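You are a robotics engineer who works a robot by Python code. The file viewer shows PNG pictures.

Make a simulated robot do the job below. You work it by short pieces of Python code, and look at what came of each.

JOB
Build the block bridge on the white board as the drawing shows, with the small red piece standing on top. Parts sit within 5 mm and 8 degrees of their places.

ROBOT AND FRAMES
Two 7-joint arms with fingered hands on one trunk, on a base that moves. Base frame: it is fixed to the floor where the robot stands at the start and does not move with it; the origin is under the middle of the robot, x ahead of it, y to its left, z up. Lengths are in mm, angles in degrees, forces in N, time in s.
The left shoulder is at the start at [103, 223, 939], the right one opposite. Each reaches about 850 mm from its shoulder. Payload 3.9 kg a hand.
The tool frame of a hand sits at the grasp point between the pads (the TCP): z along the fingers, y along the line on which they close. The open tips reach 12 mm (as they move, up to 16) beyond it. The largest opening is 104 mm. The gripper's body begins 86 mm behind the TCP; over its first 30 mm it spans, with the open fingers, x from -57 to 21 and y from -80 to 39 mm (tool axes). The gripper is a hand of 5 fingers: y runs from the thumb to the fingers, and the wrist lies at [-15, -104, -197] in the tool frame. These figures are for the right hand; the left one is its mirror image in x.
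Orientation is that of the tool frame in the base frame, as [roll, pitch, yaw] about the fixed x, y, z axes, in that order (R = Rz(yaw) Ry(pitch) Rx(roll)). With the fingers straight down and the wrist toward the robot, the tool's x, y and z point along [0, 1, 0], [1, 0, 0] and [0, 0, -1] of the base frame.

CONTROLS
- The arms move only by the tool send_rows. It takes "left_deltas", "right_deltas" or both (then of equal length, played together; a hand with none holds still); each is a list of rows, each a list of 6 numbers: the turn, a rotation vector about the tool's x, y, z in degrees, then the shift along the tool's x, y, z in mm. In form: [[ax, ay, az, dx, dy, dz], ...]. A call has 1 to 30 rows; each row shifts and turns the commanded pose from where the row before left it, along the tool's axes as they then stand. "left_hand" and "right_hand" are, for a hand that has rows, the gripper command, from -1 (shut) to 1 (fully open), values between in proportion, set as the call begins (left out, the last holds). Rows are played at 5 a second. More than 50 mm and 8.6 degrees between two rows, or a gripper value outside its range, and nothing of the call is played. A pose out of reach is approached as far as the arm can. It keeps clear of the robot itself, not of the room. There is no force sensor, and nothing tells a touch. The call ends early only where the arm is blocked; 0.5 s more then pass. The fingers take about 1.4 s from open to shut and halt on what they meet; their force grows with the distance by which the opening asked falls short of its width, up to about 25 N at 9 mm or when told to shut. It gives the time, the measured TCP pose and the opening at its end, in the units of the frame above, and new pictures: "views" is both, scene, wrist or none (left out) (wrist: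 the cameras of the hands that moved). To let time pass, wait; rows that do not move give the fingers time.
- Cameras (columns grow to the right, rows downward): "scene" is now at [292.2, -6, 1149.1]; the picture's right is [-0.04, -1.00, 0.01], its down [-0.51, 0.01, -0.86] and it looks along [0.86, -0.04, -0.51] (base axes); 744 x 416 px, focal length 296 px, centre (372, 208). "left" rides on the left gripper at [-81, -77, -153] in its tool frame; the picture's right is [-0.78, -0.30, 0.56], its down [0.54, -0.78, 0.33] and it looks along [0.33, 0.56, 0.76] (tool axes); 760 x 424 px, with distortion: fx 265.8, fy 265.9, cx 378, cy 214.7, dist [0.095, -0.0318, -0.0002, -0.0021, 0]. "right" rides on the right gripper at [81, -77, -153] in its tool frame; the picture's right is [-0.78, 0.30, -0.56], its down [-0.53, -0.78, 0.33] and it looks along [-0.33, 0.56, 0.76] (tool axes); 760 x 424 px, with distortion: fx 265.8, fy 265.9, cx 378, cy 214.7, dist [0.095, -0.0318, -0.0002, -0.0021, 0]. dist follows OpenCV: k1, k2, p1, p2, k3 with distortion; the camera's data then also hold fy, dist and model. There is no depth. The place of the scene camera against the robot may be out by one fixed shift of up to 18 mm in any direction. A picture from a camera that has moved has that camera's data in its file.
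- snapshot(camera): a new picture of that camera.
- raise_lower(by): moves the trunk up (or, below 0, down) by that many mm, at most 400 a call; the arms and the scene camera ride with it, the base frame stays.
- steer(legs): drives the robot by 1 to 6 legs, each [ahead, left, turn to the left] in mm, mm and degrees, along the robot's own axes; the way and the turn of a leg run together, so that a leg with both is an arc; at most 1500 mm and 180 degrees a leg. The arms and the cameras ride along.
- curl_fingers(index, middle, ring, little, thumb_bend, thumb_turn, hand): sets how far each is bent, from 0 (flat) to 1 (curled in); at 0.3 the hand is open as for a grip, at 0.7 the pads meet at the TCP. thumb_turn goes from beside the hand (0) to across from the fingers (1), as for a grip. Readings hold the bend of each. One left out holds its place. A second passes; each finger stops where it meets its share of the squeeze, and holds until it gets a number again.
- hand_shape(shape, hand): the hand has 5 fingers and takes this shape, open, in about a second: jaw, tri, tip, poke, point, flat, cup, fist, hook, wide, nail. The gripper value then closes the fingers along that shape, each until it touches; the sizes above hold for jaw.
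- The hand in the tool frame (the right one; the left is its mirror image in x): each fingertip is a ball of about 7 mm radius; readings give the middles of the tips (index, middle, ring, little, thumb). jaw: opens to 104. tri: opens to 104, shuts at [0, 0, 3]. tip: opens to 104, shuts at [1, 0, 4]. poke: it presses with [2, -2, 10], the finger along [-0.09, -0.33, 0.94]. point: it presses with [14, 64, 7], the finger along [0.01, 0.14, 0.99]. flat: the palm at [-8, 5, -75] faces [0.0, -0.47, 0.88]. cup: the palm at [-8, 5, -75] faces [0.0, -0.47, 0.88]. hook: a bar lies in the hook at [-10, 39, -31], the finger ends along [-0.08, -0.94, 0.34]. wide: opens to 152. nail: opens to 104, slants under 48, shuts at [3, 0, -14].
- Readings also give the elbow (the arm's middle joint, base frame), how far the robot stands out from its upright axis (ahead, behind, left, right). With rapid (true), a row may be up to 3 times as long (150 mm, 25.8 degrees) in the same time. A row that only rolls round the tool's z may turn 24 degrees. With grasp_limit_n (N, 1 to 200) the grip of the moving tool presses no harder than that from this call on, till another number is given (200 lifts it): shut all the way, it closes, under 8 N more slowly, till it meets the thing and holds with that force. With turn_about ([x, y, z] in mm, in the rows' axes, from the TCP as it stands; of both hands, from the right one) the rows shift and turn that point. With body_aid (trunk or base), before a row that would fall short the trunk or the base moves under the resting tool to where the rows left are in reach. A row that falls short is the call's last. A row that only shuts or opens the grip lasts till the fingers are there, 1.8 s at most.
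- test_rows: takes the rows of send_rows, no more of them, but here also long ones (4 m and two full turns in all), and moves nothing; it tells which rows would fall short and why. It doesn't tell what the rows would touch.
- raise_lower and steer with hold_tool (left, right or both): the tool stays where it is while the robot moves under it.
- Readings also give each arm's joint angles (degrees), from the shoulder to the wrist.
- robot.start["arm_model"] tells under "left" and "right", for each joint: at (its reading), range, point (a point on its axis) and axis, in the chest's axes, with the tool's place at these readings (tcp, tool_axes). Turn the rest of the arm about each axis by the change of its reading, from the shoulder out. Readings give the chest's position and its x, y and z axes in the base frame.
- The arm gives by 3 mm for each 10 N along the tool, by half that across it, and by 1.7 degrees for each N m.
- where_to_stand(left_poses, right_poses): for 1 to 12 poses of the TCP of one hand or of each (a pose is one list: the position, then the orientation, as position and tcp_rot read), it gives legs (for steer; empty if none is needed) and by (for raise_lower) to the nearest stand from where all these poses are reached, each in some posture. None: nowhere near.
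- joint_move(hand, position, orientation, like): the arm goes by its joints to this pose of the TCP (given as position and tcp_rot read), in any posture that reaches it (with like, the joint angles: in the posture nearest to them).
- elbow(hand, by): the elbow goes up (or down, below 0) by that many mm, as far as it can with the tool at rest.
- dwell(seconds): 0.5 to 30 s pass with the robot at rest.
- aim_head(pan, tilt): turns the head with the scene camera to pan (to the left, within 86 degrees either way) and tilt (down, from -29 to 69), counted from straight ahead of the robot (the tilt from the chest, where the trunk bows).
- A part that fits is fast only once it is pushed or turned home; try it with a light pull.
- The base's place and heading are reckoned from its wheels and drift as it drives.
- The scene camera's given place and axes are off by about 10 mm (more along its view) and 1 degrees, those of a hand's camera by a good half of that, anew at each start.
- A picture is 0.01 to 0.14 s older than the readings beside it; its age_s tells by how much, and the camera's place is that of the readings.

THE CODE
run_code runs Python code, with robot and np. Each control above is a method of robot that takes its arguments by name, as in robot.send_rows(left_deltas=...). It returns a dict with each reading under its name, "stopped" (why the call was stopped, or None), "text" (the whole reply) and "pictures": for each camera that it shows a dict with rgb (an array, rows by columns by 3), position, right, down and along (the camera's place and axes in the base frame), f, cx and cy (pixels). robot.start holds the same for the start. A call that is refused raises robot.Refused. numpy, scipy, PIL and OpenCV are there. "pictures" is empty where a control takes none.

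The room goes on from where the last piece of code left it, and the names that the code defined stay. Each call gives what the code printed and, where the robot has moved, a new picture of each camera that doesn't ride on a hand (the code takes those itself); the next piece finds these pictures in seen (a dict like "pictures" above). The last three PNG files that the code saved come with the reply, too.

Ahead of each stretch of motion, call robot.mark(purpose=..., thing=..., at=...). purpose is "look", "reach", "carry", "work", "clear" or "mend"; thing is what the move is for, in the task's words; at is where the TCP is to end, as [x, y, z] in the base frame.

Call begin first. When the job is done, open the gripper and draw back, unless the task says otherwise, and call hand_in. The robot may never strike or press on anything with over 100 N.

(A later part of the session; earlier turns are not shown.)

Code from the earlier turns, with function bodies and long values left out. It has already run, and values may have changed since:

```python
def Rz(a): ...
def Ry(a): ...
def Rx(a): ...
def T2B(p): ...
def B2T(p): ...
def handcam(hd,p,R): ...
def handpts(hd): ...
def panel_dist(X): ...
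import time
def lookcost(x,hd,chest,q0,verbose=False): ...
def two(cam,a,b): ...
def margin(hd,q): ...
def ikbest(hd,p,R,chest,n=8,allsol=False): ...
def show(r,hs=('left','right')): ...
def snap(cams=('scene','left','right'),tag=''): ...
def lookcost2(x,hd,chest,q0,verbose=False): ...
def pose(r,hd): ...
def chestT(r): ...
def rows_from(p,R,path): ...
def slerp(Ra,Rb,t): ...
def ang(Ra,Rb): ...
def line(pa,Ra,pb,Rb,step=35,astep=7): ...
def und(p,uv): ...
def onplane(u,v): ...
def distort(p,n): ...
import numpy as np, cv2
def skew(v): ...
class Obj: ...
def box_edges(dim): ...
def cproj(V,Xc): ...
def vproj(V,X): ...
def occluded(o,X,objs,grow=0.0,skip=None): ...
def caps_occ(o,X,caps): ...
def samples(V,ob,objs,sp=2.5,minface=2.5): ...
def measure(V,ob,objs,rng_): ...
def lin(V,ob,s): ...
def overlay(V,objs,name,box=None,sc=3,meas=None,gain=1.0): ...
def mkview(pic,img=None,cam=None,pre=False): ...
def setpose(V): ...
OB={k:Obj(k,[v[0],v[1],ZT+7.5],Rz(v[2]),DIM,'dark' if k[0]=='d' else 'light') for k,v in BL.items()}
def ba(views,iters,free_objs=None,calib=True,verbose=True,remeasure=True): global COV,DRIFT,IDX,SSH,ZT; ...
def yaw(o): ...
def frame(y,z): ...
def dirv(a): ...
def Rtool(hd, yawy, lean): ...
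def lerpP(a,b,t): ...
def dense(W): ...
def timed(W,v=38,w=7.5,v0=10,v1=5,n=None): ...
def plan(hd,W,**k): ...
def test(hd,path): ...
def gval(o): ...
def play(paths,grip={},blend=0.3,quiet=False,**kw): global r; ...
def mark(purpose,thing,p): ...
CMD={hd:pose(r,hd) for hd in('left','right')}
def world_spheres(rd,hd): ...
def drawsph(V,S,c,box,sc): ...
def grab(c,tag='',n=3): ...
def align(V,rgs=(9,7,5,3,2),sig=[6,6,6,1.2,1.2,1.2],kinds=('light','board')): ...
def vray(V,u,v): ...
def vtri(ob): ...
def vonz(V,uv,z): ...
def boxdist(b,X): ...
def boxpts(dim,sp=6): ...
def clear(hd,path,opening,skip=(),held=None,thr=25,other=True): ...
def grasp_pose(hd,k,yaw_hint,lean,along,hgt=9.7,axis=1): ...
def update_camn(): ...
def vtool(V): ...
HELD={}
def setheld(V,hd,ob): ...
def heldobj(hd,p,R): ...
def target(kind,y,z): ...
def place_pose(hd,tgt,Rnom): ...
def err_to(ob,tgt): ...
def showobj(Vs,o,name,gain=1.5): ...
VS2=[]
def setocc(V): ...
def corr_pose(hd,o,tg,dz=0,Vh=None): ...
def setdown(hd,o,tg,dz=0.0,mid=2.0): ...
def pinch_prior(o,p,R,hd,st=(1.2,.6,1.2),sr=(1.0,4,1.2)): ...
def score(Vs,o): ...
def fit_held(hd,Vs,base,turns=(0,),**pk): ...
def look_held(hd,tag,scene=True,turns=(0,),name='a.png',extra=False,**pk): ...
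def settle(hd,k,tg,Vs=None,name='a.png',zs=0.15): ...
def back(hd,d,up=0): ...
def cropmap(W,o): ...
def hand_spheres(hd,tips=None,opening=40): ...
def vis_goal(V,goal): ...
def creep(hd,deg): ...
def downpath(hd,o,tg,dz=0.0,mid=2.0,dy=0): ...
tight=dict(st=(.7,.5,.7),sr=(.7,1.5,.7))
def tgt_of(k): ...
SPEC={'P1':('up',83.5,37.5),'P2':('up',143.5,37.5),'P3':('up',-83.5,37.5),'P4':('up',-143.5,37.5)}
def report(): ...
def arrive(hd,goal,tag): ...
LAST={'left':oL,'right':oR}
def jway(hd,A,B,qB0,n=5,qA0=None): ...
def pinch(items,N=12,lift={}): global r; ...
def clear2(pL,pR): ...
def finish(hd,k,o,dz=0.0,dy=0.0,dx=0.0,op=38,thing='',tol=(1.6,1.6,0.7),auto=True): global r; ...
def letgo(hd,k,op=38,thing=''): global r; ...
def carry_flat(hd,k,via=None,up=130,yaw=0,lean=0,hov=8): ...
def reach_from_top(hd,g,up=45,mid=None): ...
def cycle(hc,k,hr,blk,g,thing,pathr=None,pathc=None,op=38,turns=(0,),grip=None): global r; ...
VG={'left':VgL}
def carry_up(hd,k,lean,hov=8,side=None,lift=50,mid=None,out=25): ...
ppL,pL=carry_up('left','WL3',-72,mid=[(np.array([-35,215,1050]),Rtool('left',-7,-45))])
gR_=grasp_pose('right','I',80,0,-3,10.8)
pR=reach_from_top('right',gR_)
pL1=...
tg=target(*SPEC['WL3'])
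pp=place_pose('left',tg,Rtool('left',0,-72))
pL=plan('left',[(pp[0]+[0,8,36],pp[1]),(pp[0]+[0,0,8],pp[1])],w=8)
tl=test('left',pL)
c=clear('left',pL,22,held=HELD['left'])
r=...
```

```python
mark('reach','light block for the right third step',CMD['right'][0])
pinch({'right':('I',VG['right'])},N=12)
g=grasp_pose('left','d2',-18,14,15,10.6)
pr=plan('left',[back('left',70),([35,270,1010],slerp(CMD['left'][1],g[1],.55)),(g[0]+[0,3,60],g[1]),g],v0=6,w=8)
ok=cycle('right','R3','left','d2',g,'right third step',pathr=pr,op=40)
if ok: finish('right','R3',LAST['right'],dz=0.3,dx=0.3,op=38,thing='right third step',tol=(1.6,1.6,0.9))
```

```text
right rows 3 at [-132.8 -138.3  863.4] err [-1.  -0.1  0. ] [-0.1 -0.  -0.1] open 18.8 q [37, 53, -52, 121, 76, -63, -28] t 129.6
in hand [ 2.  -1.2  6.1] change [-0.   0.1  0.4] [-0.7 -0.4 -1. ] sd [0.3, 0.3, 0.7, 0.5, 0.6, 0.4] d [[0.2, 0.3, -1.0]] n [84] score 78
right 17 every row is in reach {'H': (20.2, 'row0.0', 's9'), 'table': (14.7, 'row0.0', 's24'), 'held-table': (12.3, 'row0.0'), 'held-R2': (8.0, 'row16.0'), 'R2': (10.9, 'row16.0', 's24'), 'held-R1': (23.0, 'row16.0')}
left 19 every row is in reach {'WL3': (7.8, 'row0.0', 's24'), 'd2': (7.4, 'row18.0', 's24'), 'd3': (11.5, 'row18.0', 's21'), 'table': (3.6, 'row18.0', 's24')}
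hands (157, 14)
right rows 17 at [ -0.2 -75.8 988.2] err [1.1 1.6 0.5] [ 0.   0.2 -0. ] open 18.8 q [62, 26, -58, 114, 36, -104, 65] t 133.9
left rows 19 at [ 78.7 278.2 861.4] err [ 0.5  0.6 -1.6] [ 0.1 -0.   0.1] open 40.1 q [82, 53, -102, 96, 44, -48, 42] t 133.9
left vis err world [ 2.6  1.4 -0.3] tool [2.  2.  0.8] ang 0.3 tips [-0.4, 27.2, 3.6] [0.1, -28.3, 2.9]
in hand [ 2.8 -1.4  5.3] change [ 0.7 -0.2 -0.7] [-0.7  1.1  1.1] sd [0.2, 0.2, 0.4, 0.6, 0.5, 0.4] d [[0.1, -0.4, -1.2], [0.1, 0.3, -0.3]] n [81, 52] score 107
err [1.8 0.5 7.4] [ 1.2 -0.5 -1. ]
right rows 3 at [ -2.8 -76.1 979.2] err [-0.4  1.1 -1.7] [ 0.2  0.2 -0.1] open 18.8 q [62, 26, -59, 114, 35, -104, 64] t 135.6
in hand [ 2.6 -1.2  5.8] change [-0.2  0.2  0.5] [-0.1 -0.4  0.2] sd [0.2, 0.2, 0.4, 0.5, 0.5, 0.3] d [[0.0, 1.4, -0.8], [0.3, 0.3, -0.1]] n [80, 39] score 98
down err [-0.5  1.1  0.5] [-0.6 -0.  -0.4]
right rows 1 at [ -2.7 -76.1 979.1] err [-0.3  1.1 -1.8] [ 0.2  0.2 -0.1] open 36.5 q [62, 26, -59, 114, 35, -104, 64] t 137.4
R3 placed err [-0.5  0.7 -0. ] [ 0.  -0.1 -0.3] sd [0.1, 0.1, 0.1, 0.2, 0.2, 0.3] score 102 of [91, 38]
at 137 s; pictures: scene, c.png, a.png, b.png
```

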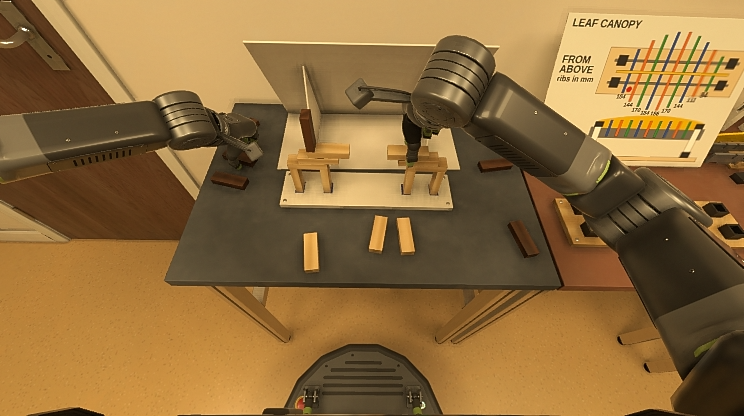

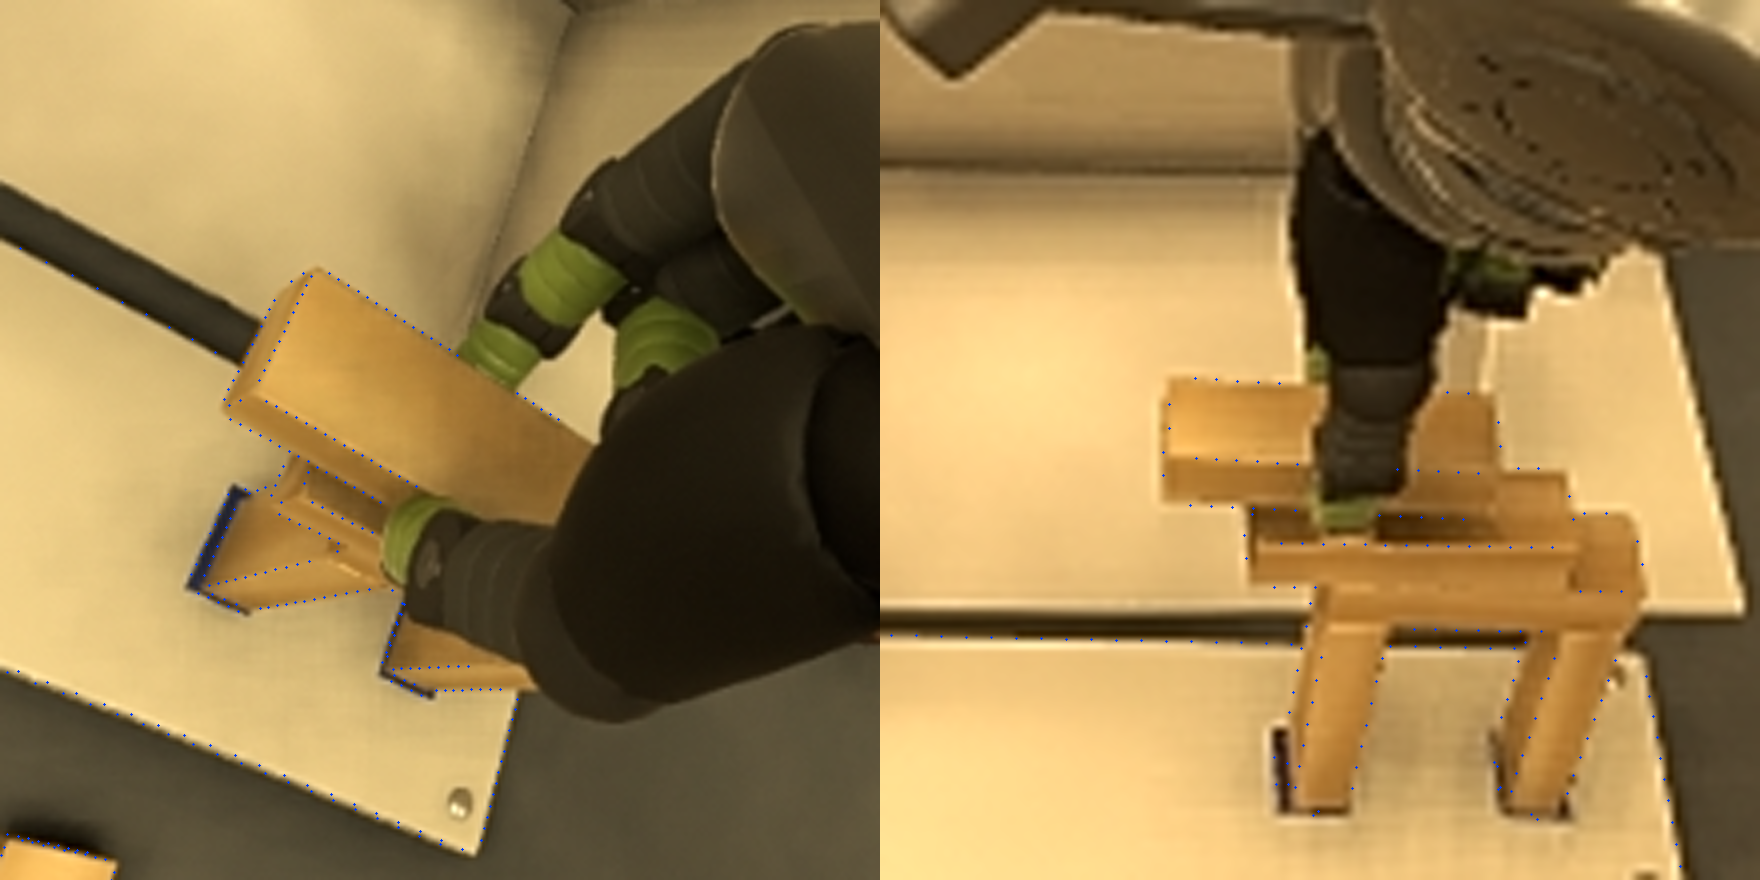

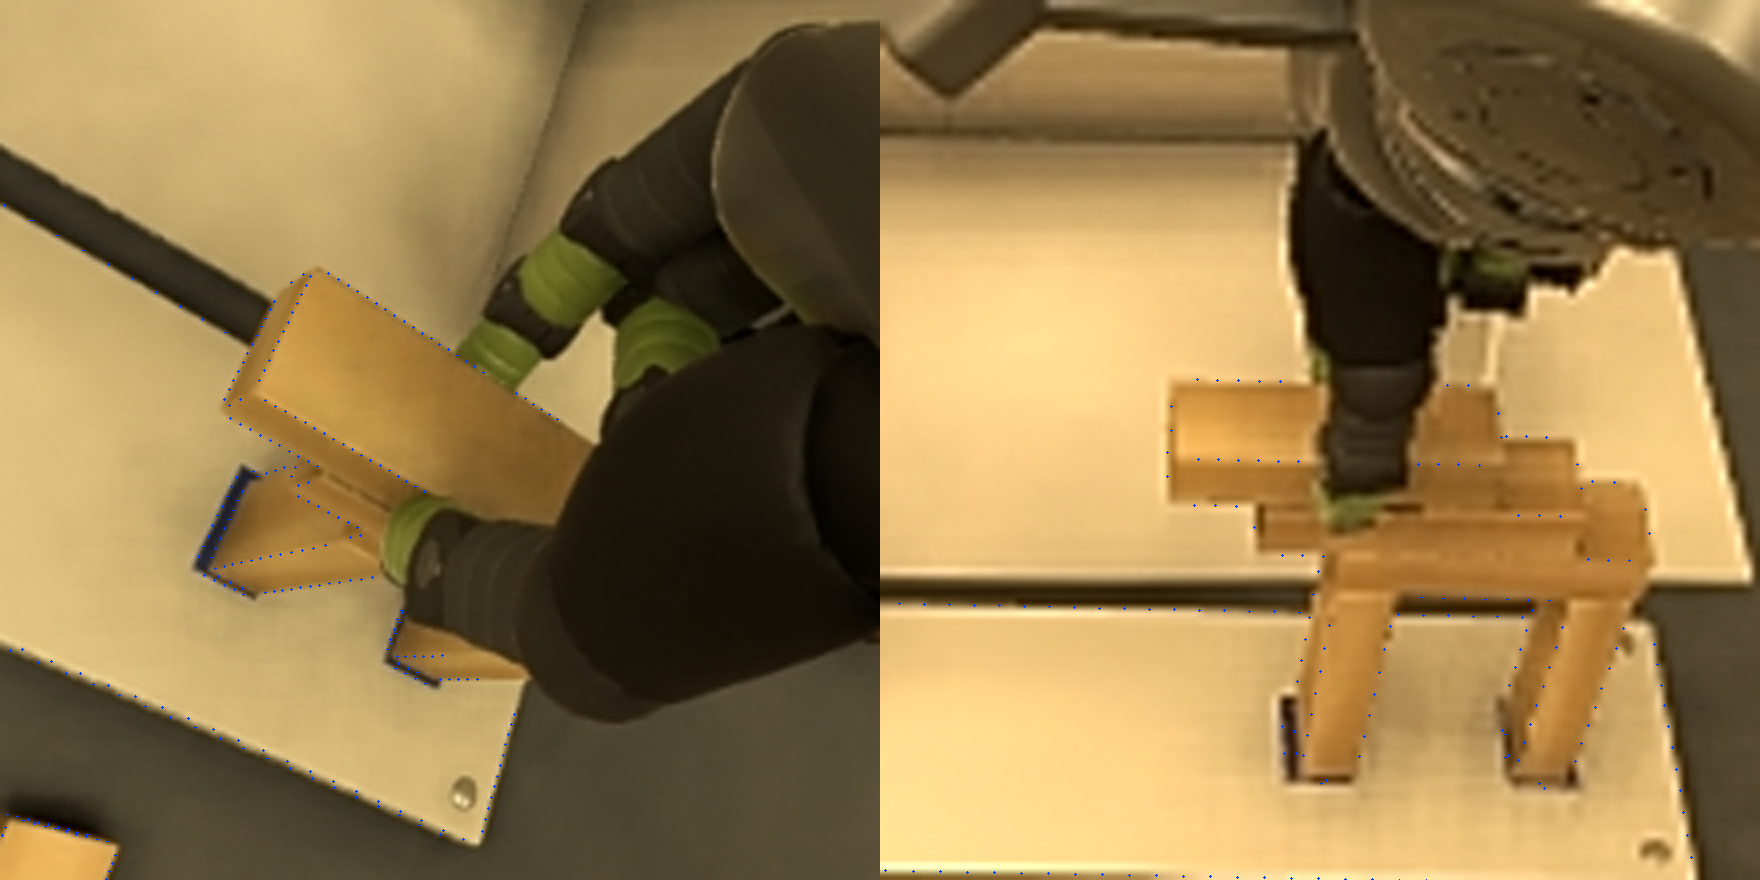

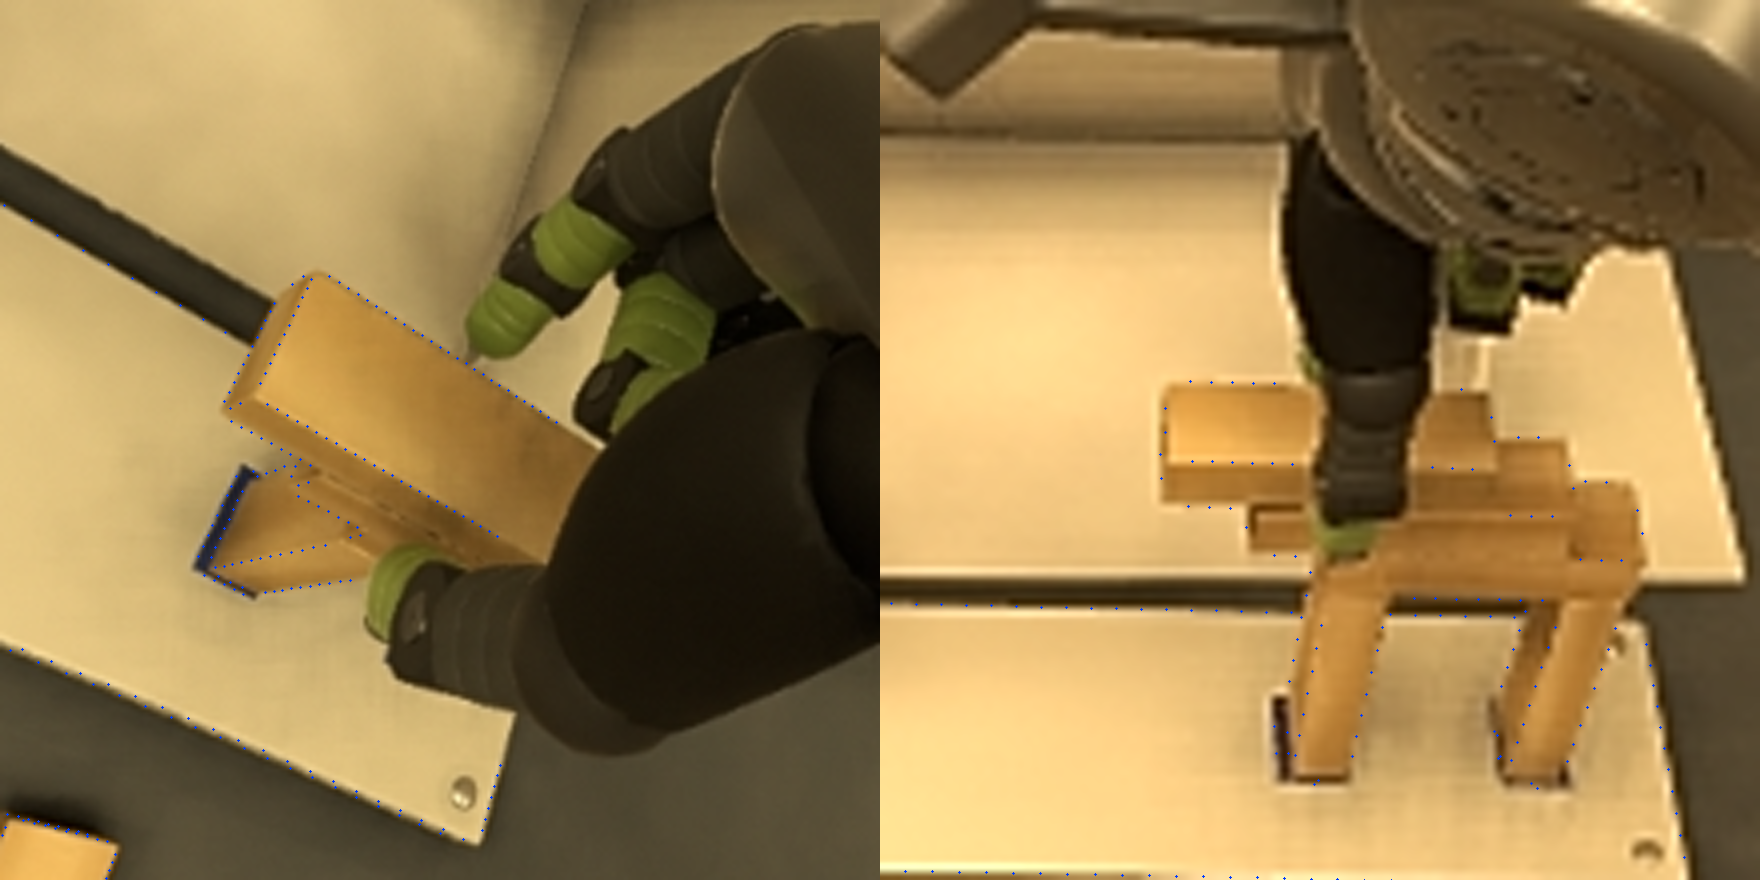

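```python
V=grab('left','pred2'); align(V,(4,3,2),sig=[2,2,2,.4,.4,.4],kinds=('light','board','dark')); e=vtool(V)[0]-g[0]; print(e,V['d'],V['n']); VG['left']=V
def pinch(items,N=12,shift={}):
    global r
    r=play({hd:[(CMD[hd][0]+shift.get(hd,0),CMD[hd][1])]*3 for hd in items},{hd:-1 for hd in items},blend=0,grasp_limit_n=N); time.sleep(0.4)
    for (hd,(k,V)) in items.items():
        setheld(V,hd,OB[k]); H=HELD[hd]; HELD[hd]=(H[0]-CMD[hd][1].T@(np.zeros(3)+shift.get(hd,0)),*H[1:]); del OB[k]
    for (hd,(k,V)),nm in zip(items.items(),'ab'):
        look_held(hd,'grip'+k,scene=False,name=nm+'.png' if len(items)>1 else 'c.png',st=(1.2,1.2,1.2),sr=(1,2,2))
mark('reach','dark block for the right inner weight',CMD['left'][0])
pinch({'left':('d2',V)},N=15,shift={'left':-e*[0.7,0.7,0]})
for ln in(5,12,20):
    for al in(12,18,24):
        g5=grasp_pose('right','d5',10,ln,al,10.6); print(ln,al,clear('right',[(g5[0]+[0,0,70],g5[1]),g5],37,thr=40,other=False))
tg=target(*SPEC['WR3']); pp=place_pose('left',tg,Rtool('left',0,-76)); p0,R0_=CMD['left']
W=[(p0+[0,5,60],R0_),([20,290,1020],Rtool('left',-12,-15)),([-110,220,1090],Rtool('left',-5,-50)),([-110,-20,1100],Rtool('left',0,-72)),(pp[0]+[-5,3,45],pp[1]),(pp[0]+[0,0,8],pp[1])]
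pL=plan('left',W,w=8,v=42); print(len(pL),test('left',pL),clear('left',pL,22,held=HELD['left'],other=False,thr=45))
```

```text
[ 2.5  1.4 -1. ] [ 0.6  0.2 -0.3 -0.1  0.  -0.1] 399
left rows 3 at [ 77.6 277.1 862.9] err [1.  0.3 0.4] [ 0.  -0.1  0.1] open 18.9 q [82, 53, -102, 97, 44, -48, 43] t 138.5
in hand [13.5 -2.2  9.4] change [ 0.1 -1.1  0.6] [-0.   1.1  0.3] sd [0.8, 0.5, 0.9, 1.1, 0.9, 1.0] d [[1.0, -0.6, -0.7]] n [53] score 45
5 12 {'d5': (5.9, 'row1.0', 's24'), 'red': (13.6, 'row1.0', 's33'), 'table': (3.6, 'row1.0', 's24')}
5 18 {'d5': (5.9, 'row1.0', 's24'), 'red': (15.8, 'row1.0', 's39'), 'table': (3.6, 'row1.0', 's24')}
5 24 {'d5': (5.9, 'row1.0', 's24'), 'red': (19.1, 'row1.0', 's39'), 'table': (3.6, 'row1.0', 's24')}
12 12 {'d5': (5.9, 'row1.0', 's24'), 'red': (19.0, 'row1.0', 's33'), 'table': (3.6, 'row1.0', 's24')}
12 18 {'d5': (5.9, 'row1.0', 's24'), 'red': (22.9, 'row1.0', 's39'), 'table': (3.6, 'row1.0', 's24'), 'R1': (38.3, 'row1.0', 's55'), 'R2': (37.7, 'row1.0', 's56')}
12 24 {'d5': (5.9, 'row1.0', 's24'), 'table': (3.6, 'row1.0', 's24'), 'red': (26.5, 'row1.0', 's39'), 'R1': (35.1, 'row1.0', 's55'), 'R2': (34.1, 'row1.0', 's56')}
20 12 {'d5': (5.9, 'row1.0', 's24'), 'red': (25.2, 'row1.0', 's33'), 'R1': (18.4, 'row1.0', 's55'), 'R2': (17.9, 'row1.0', 's56'), 'R3': (30.7, 'row1.0', 's56'), 'table': (3.6, 'row1.0', 's24'), 'P4': (31.5, 'row1.0', 's55')}
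20 18 {'d5': (5.9, 'row1.0', 's24'), 'R1': (15.3, 'row1.0', 's55'), 'R2': (14.5, 'row1.0', 's56'), 'R3': (25.8, 'row1.0', 's56'), 'table': (3.6, 'row1.0', 's24'), 'red': (30.2, 'row1.0', 's33'), 'P4': (29.2, 'row1.0', 's55')}
20 24 {'d5': (5.9, 'row1.0', 's24'), 'R1': (13.2, 'row1.0', 's55'), 'R2': (11.8, 'row1.0', 's56'), 'R3': (21.1, 'row1.0', 's56'), 'table': (3.6, 'row1.0', 's24'), 'red': (34.7, 'row1.0', 's39'), 'P4': (27.4, 'row1.0', 's55')}
24 every row is in reach {'d1': (44.3, 'row0.0', 's11'), 'held-d1': (35.8, 'row0.0'), 'd3': (23.1, 'row0.0', 's22'), 'held-d3': (35.6, 'row0.3'), 'table': (14.0, 'row0.0', 's24'), 'held-table': (11.4, 'row0.0'), 'held-R3': (8.0, 'row23.0'), 'WL3': (35.8, 'row23.0', 's53'), 'R3': (17.4, 'row23.0', 's41'), 'held-R2': (23.0, 'row23.0'), 'L3': (33.4, 'row23.0', 's50'), 'R2': (34.2, 'row23.0', 's41'), 'held-R1': (38.0, 'row23.0')}
at 139 s; pictures: scene, c.png
```

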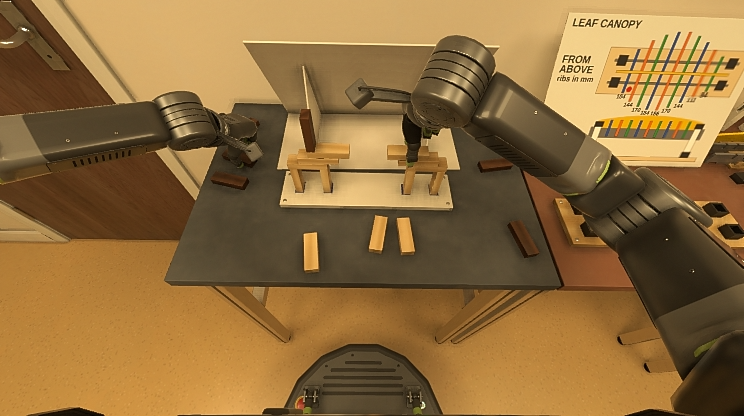

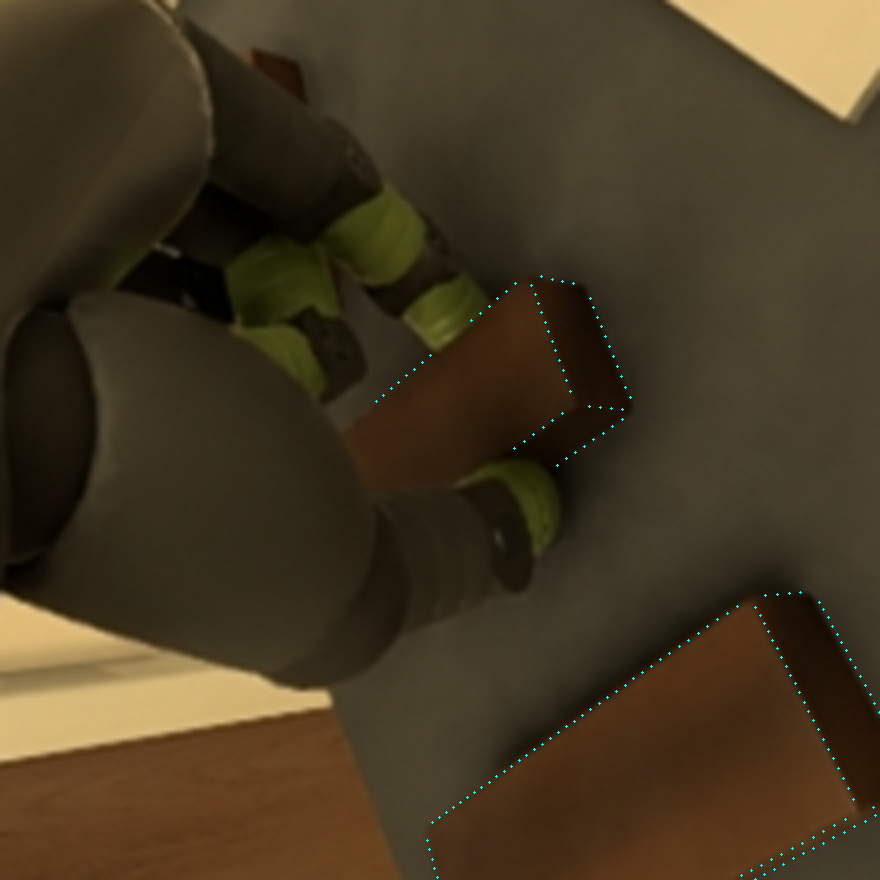

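```python
g=grasp_pose('right','d5',10,10,17,10.8)
pr=plan('right',[back('right',50),([30,-230,1030],slerp(CMD['right'][1],g[1],.5)),(g[0]+[0,-6,110],g[1]),g],v0=6)
ok=cycle('left','WR3','right','d5',g,'right inner dark weight',pathr=pr,pathc=(pp,pL),op=37,turns=(0,-2,-4))
```

```text
left 24 every row is in reach {'d3': (23.1, 'row0.0', 's22'), 'table': (14.0, 'row0.0', 's24'), 'held-table': (11.4, 'row0.0'), 'held-R3': (8.0, 'row23.0'), 'R3': (17.4, 'row23.0', 's41'), 'held-R2': (23.0, 'row23.0')}
right 16 every row is in reach {'R2': (15.6, 'row0.0', 's24'), 'R3': (6.3, 'row0.0', 's24'), 'd5': (5.9, 'row14.3', 's24'), 'table': (3.8, 'row15.0', 's24'), 'red': (20.6, 'row15.0', 's39')}
hands (52, 22)
left rows 24 at [   0.2  -99.3 1041.7] err [ 0.5 -0.1 -0.3] [0.1 0.2 0.1] open 20.0 q [58, 32, -74, 111, 12, -27, 134] t 144.6
right rows 16 at [  74.8 -282.8  862.8] err [-0.6  0.7 -0.4] [ 0.2  0.2 -0. ] open 39.4 q [50, 49, -57, 97, 37, -65, 31] t 144.6
right vis err world [ 1.1 -0.9 -3.5] tool [-0.5  0.9  3.6] ang 0.6 tips [0.2, 25.3, 3.6] [-0.3, -26.3, 3.0]
in hand [13.2 -1.8  9.7] change [-0.3  0.3  0.3] [ 0.3 -2.3 -0.6] sd [0.4, 0.3, 0.4, 0.4, 0.5, 0.8] d [[-0.1, -0.4, 0.1], [0.1, 0.1, -0.0]] n [58, 43] score 87
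err [ 0.2 -1.3  8.8] [-2.2  0.7 -0.1]
at 145 s; pictures: scene, c.png
```

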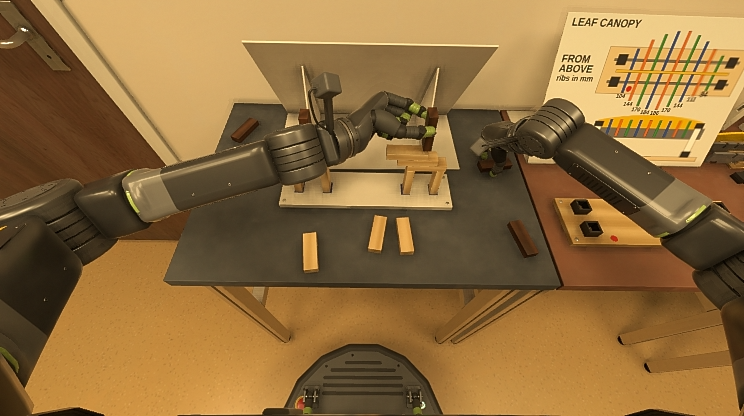

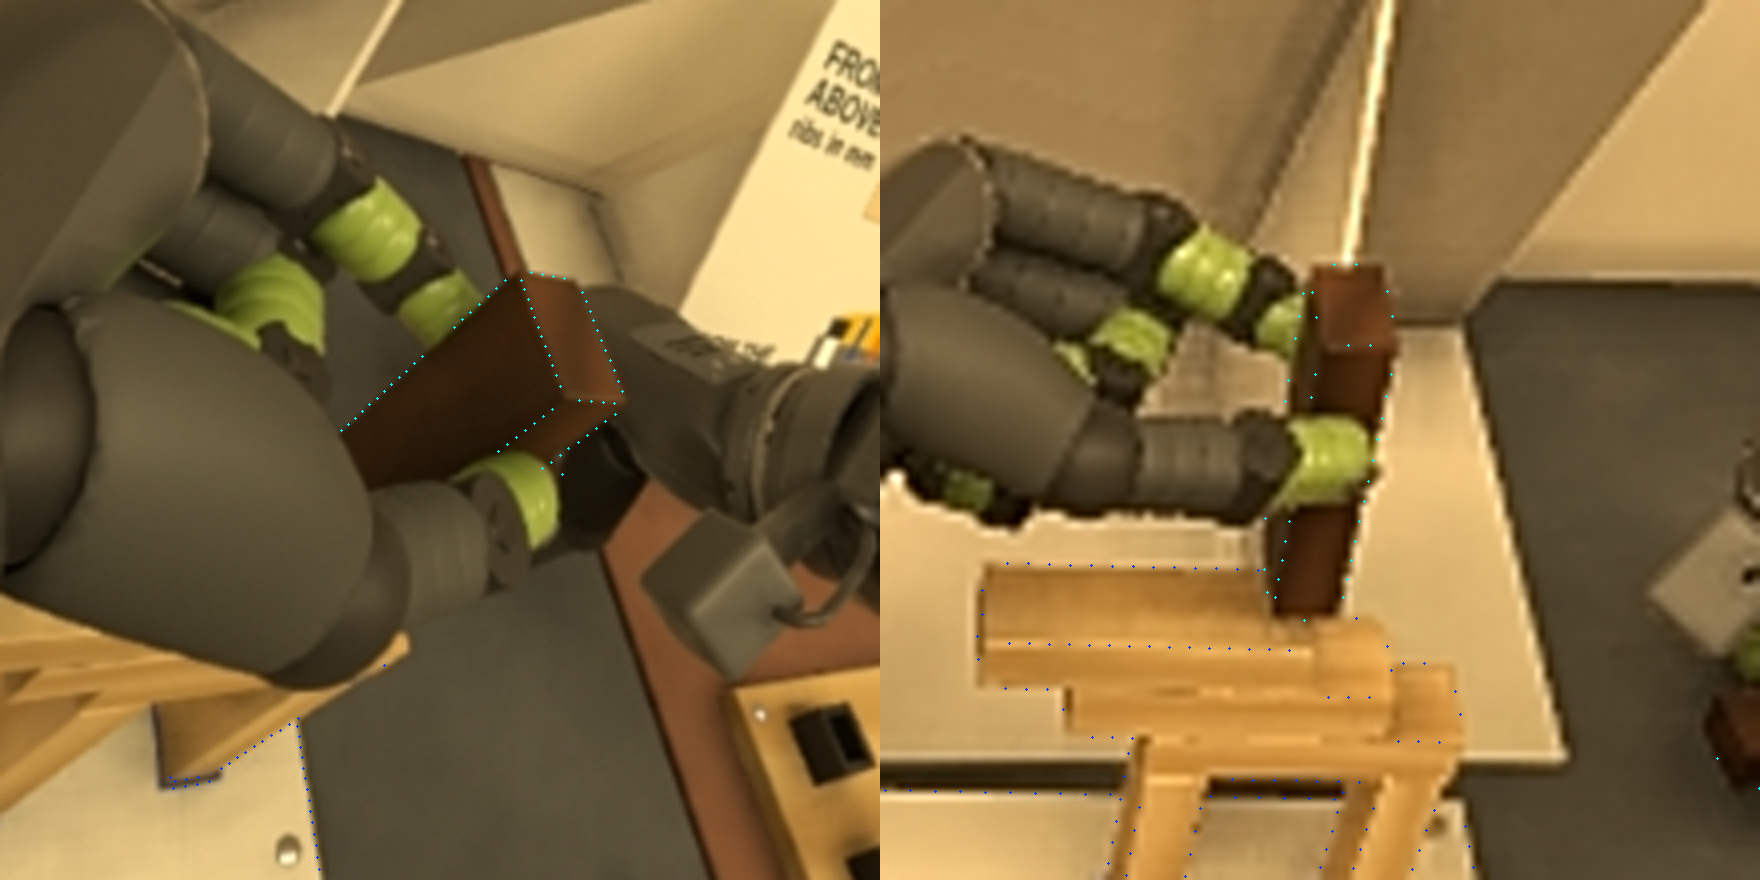

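```python
Vl=VS2[-2]; print(Vl['cam'],[(o.name,len(s['r'])) for o,s in Vl['meas'] if s is not None])
finish('left','WR3',LAST['left'],dz=0.0,dx=-0.1,dy=0.1,op=40,thing='right inner dark weight',auto=False)
Vl=VS2[-2]; overlay(Vl,Vl['objs'],'b.png',None,2)
```

```text
left [('d6', 32), ('board', 19), ('P4', 13), ('R1', 1), ('d2', 58)]
left rows 3 at [  -1.   -99.4 1034.6] err [-0.3 -0.9  1.2] [-0.1  0.1 -0.1] open 20.0 q [60, 33, -76, 111, 12, -28, 134] t 145.8
in hand [12.9 -1.7  9.8] change [-0.3  0.1  0.1] [ 0.  -0.1  0.2] sd [0.3, 0.3, 0.4, 0.4, 0.4, 0.6] d [[-0.3, -0.6, -0.2], [0.0, 0.1, -0.1]] n [51, 46] score 83
down err [0.1 0.4 0.3] [-0.2 -0.1 -0.2]
at 146 s; pictures: scene, a.png, b.png
```

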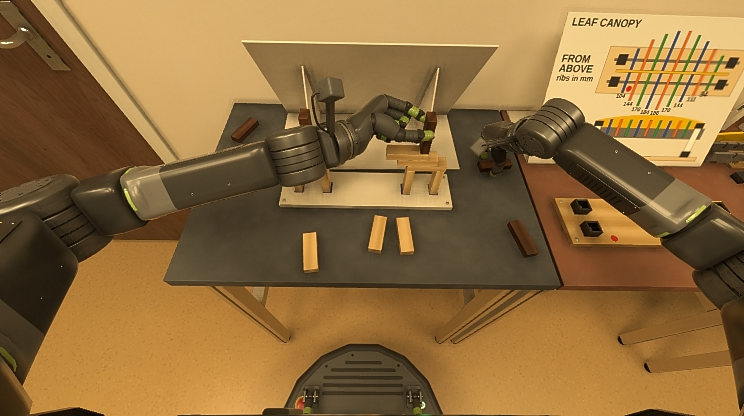

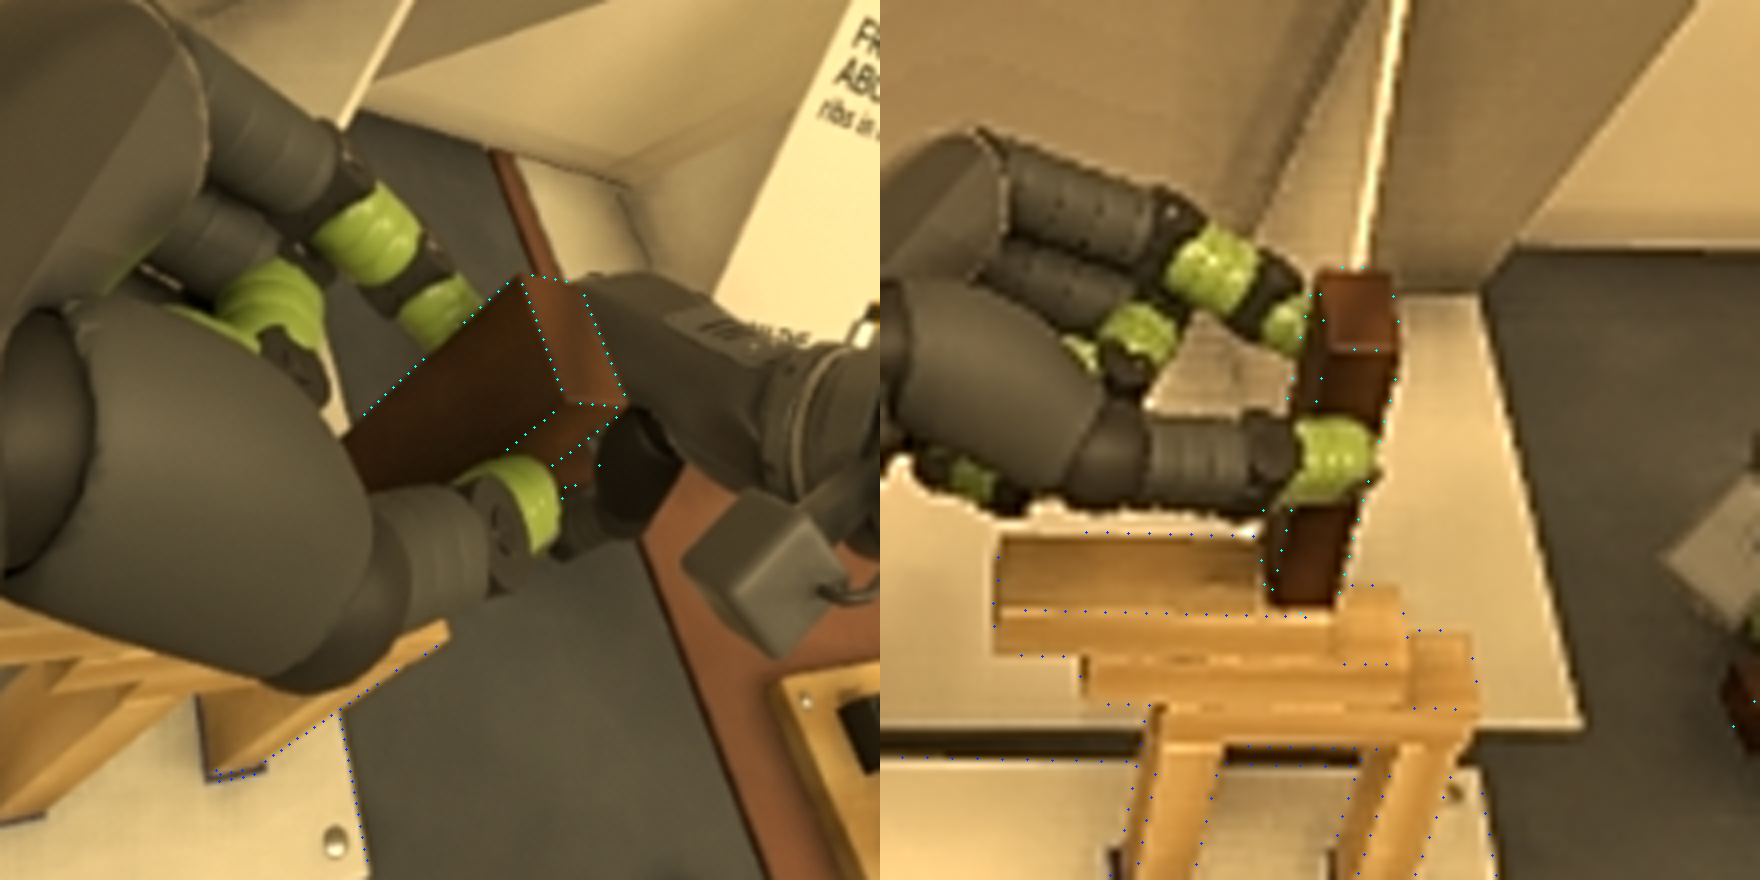

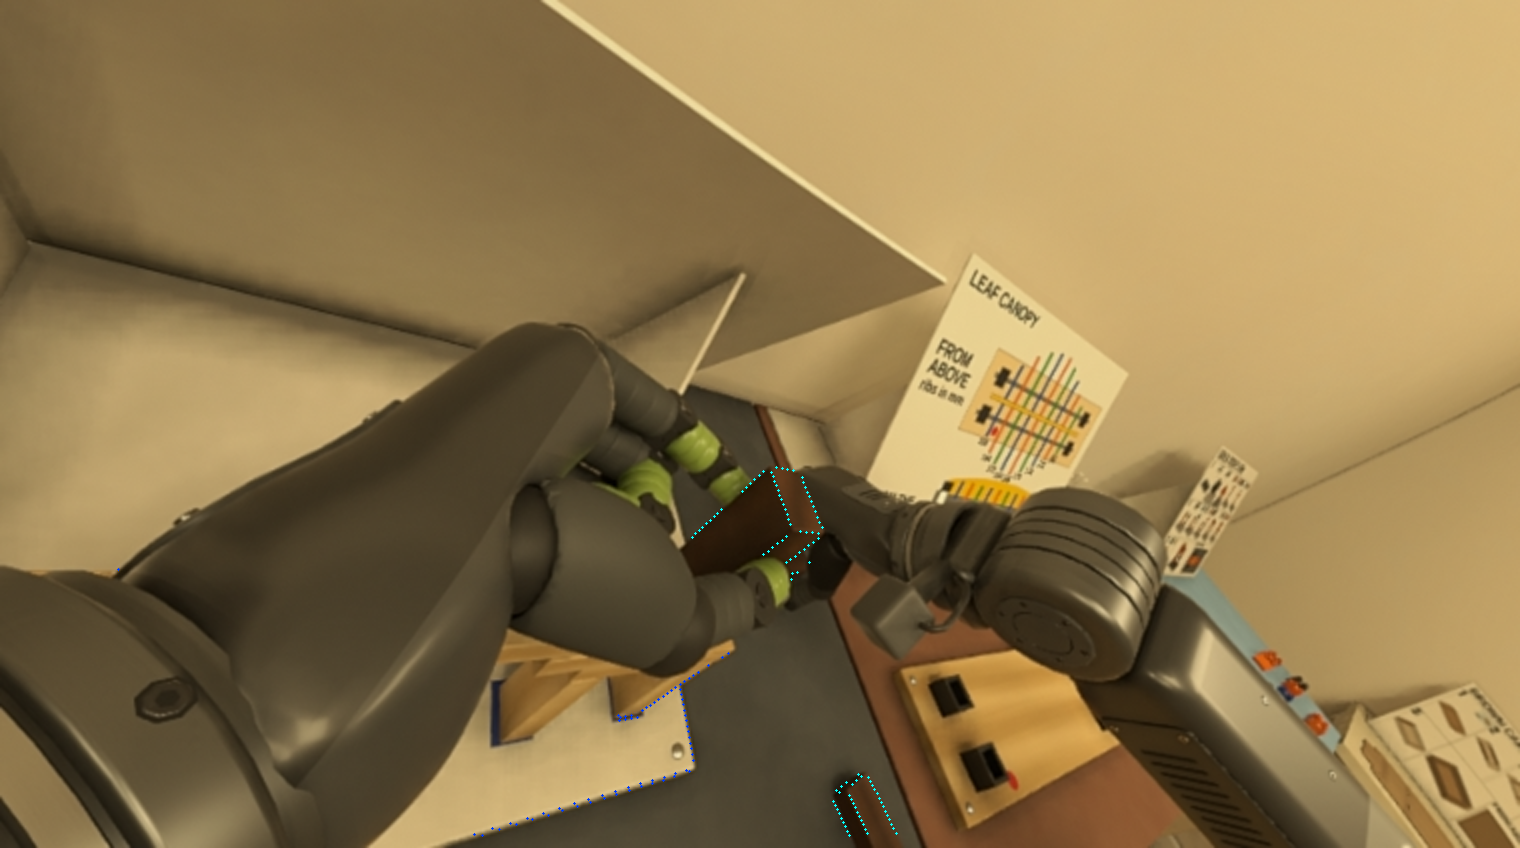

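```python
bodyL=np.zeros((424,760),np.uint8)
cv2.fillPoly(bodyL,[np.array([(0,280),(60,285),(200,198),(265,158),(300,162),(312,200),(305,235),(335,262),(352,295),(362,322),(338,341),(257,312),(245,345),(180,424),(0,424)])],255)
def setocc(V):
    rd=V['pic']['r']; C=[]
    for hd in('left','right'):
        W,F=world_spheres(rd,hd)
        if hd==V['cam']:
            keep=list(range(0,12))+list(range(17 if rd[hd+'_opening']>30 else 19,31)); C.append(W[keep])
        else: W[25:,3]+=2; C+= [W,F]
    V['caps']=np.vstack(C)
    V['mask']=None if V['cam']=='scene' else (bodyL if V['cam']=='left' else bodyL[:,::-1])
Vs=VS2[-2:]
for W in Vs: setocc(W)
o=fit_held('left',Vs,HELD['left'],**tight); LAST['left']=o; e=err_to(o,target(*SPEC['WR3'])); print(*e,[(x.name,len(s['r'])) for x,s in Vs[0]['meas'] if s is not None])
if abs(e[0][2])<0.6: letgo('left','WR3',40,'right inner dark weight')
```

```text
in hand [12.8 -1.8  9.5] change [-0.1 -0.1 -0.3] [0.1 0.  0.1] sd [0.3, 0.3, 0.4, 0.4, 0.4, 0.6] d [[0.1, -0.9, -0.2], [0.0, 0.1, -0.1]] n [50, 47] score 82
[0.1 0.3 0.4] [-0.2 -0.2 -0.3] [('d5', 3), ('d6', 37), ('board', 43), ('P3', 54), ('P4', 39), ('R1', 11), ('R2', 12), ('R3', 15), ('d2', 50)]
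left rows 1 at [  -2.1  -99.1 1032.7] err [-1.4 -0.7 -0.7] [ 0.   0.1 -0.1] open 38.6 q [60, 33, -76, 111, 12, -28, 134] t 147.5
WR3 placed err [0.3 0.2 0. ] [ 0.   0.  -0.6] sd [0.3, 0.3, 0.1, 0.2, 0.2, 0.9] score 93 of [60, 49]
at 148 s; pictures: scene, b.png
```

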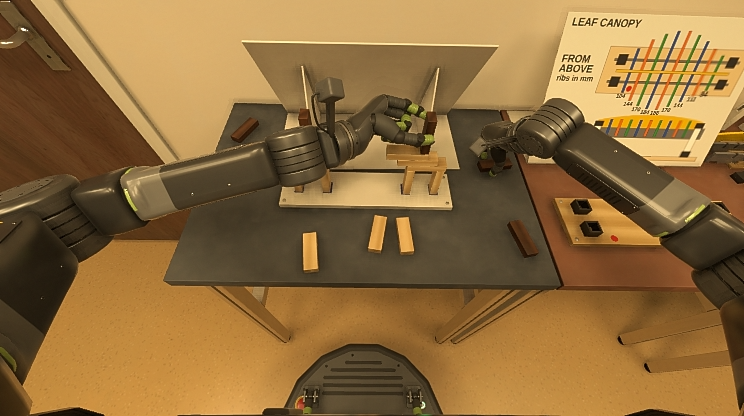

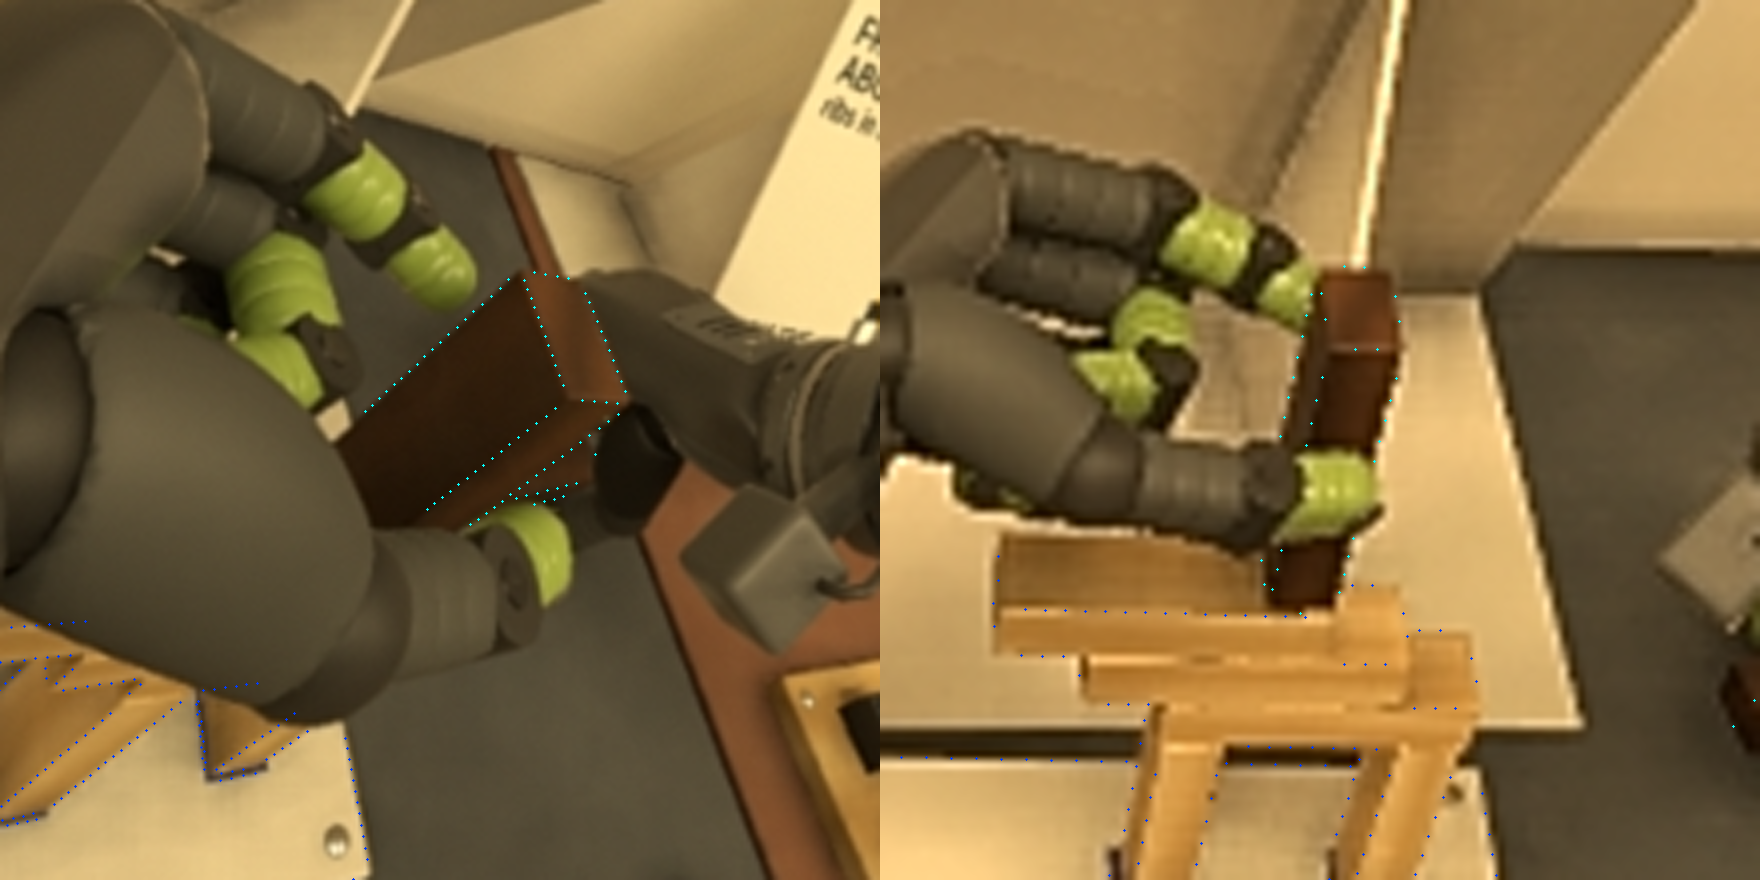

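```python
def arrive(hd,goal,tag):
    V=grab(hd,tag); align(V,(3,2,1.5),sig=[1.5,1.5,1.5,.3,.3,.3],kinds=('light','board','dark','red')); p,R=vtool(V); e=goal[1].T@(p-goal[0])
    print(hd,'vis err world',p-goal[0],'tool',e,'ang %.1f'%ang(R,goal[1]),'n',V['n'],'d',V['d'][:3]); return V,p-goal[0]
V,e=arrive('right',g,'pred5'); showobj([V],OB['d5'],'a.png',1.5)
mark('reach','dark block for the right middle weight',CMD['right'][0])
pinch({'right':('d5',V)},N=15,shift={'right':-e*[0.7,0.7,0.5]})
def carry_w(hd,k,lean,mids,lift=(0,6,60),out=4,pre=2.0):
    H=HELD[hd]; creep(hd,pre); tg=target(*SPEC[k]); pp=place_pose(hd,tg,Rtool(hd,0,lean)); p0,R0_=CMD[hd]; sg=np.sign(tg[0][1])
    W=[(p0+np.array(lift)*[1,sg,1],R0_)]+mids+[(pp[0]+[0,sg*(out+30),36],pp[1]),(pp[0]+[0,sg*out,8],pp[1])]
    return pp,plan(hd,W,w=8)
pc=carry_w('right','WR2',-80,[([25,-275,1030],Rtool('right',4,-45))])
print(len(pc[1]),test('right',pc[1]),clear('right',pc[1],22,held=HELD['right'],other=False,thr=35))
g=grasp_pose('left','d3',-13,14,15,10.6)
pr=plan('left',[back('left',50,12),([-115,0,1085],Rtool('left',0,-68)),([-115,240,1060],Rtool('left',-6,-35)),([-5,290,970],Rtool('left',-12,5)),(g[0]+[0,0,50],g[1]),g],v0=6,w=8,v=42)
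print(len(pr),test('left',pr),clear('left',pr,39,other=False,thr=45),clear2(pr,pc[1]))
```

```text
right vis err world [ 1.8 -0.7 -1.6] tool [-0.7  1.7  1.8] ang 0.3 n 219 d [ 0.3  1.  -3.1]
right rows 3 at [  75.5 -283.6  864.5] err [ 1.6 -0.7  0.6] [ 0.1  0.2 -0. ] open 20.4 q [50, 49, -57, 97, 37, -66, 32] t 148.7
in hand [-16.1  -0.3   9.1] change [-0.1  0.7  0.4] [ 0.  -0.5  0.1] sd [0.8, 0.5, 1.0, 1.3, 0.9, 1.2] d [[0.6, -0.5, 1.0]] n [47] score 39
18 every row is in reach {'red': (28.5, 'row0.0', 's33'), 'held-red': (20.8, 'row0.0'), 'table': (15.5, 'row0.0', 's24'), 'held-table': (11.6, 'row0.0'), 'held-R2': (8.0, 'row17.0'), 'held-WR3': (9.1, 'row17.0'), 'held-R3': (9.7, 'row17.0'), 'WR3': (12.8, 'row17.0', 's24'), 'held-R1': (23.0, 'row17.0')}
23 every row is in reach {'L3': (29.1, 'row0.0', 's50'), 'R2': (35.2, 'row0.0', 's41'), 'WL3': (19.0, 'row3.0', 's49'), 'R3': (14.6, 'row0.0', 's41'), 'WR3': (6.2, 'row0.0', 's24'), 'd3': (6.9, 'row22.0', 's24'), 'table': (3.6, 'row22.0', 's24')} (56, 0)
at 149 s; pictures: scene, a.png, c.png
```

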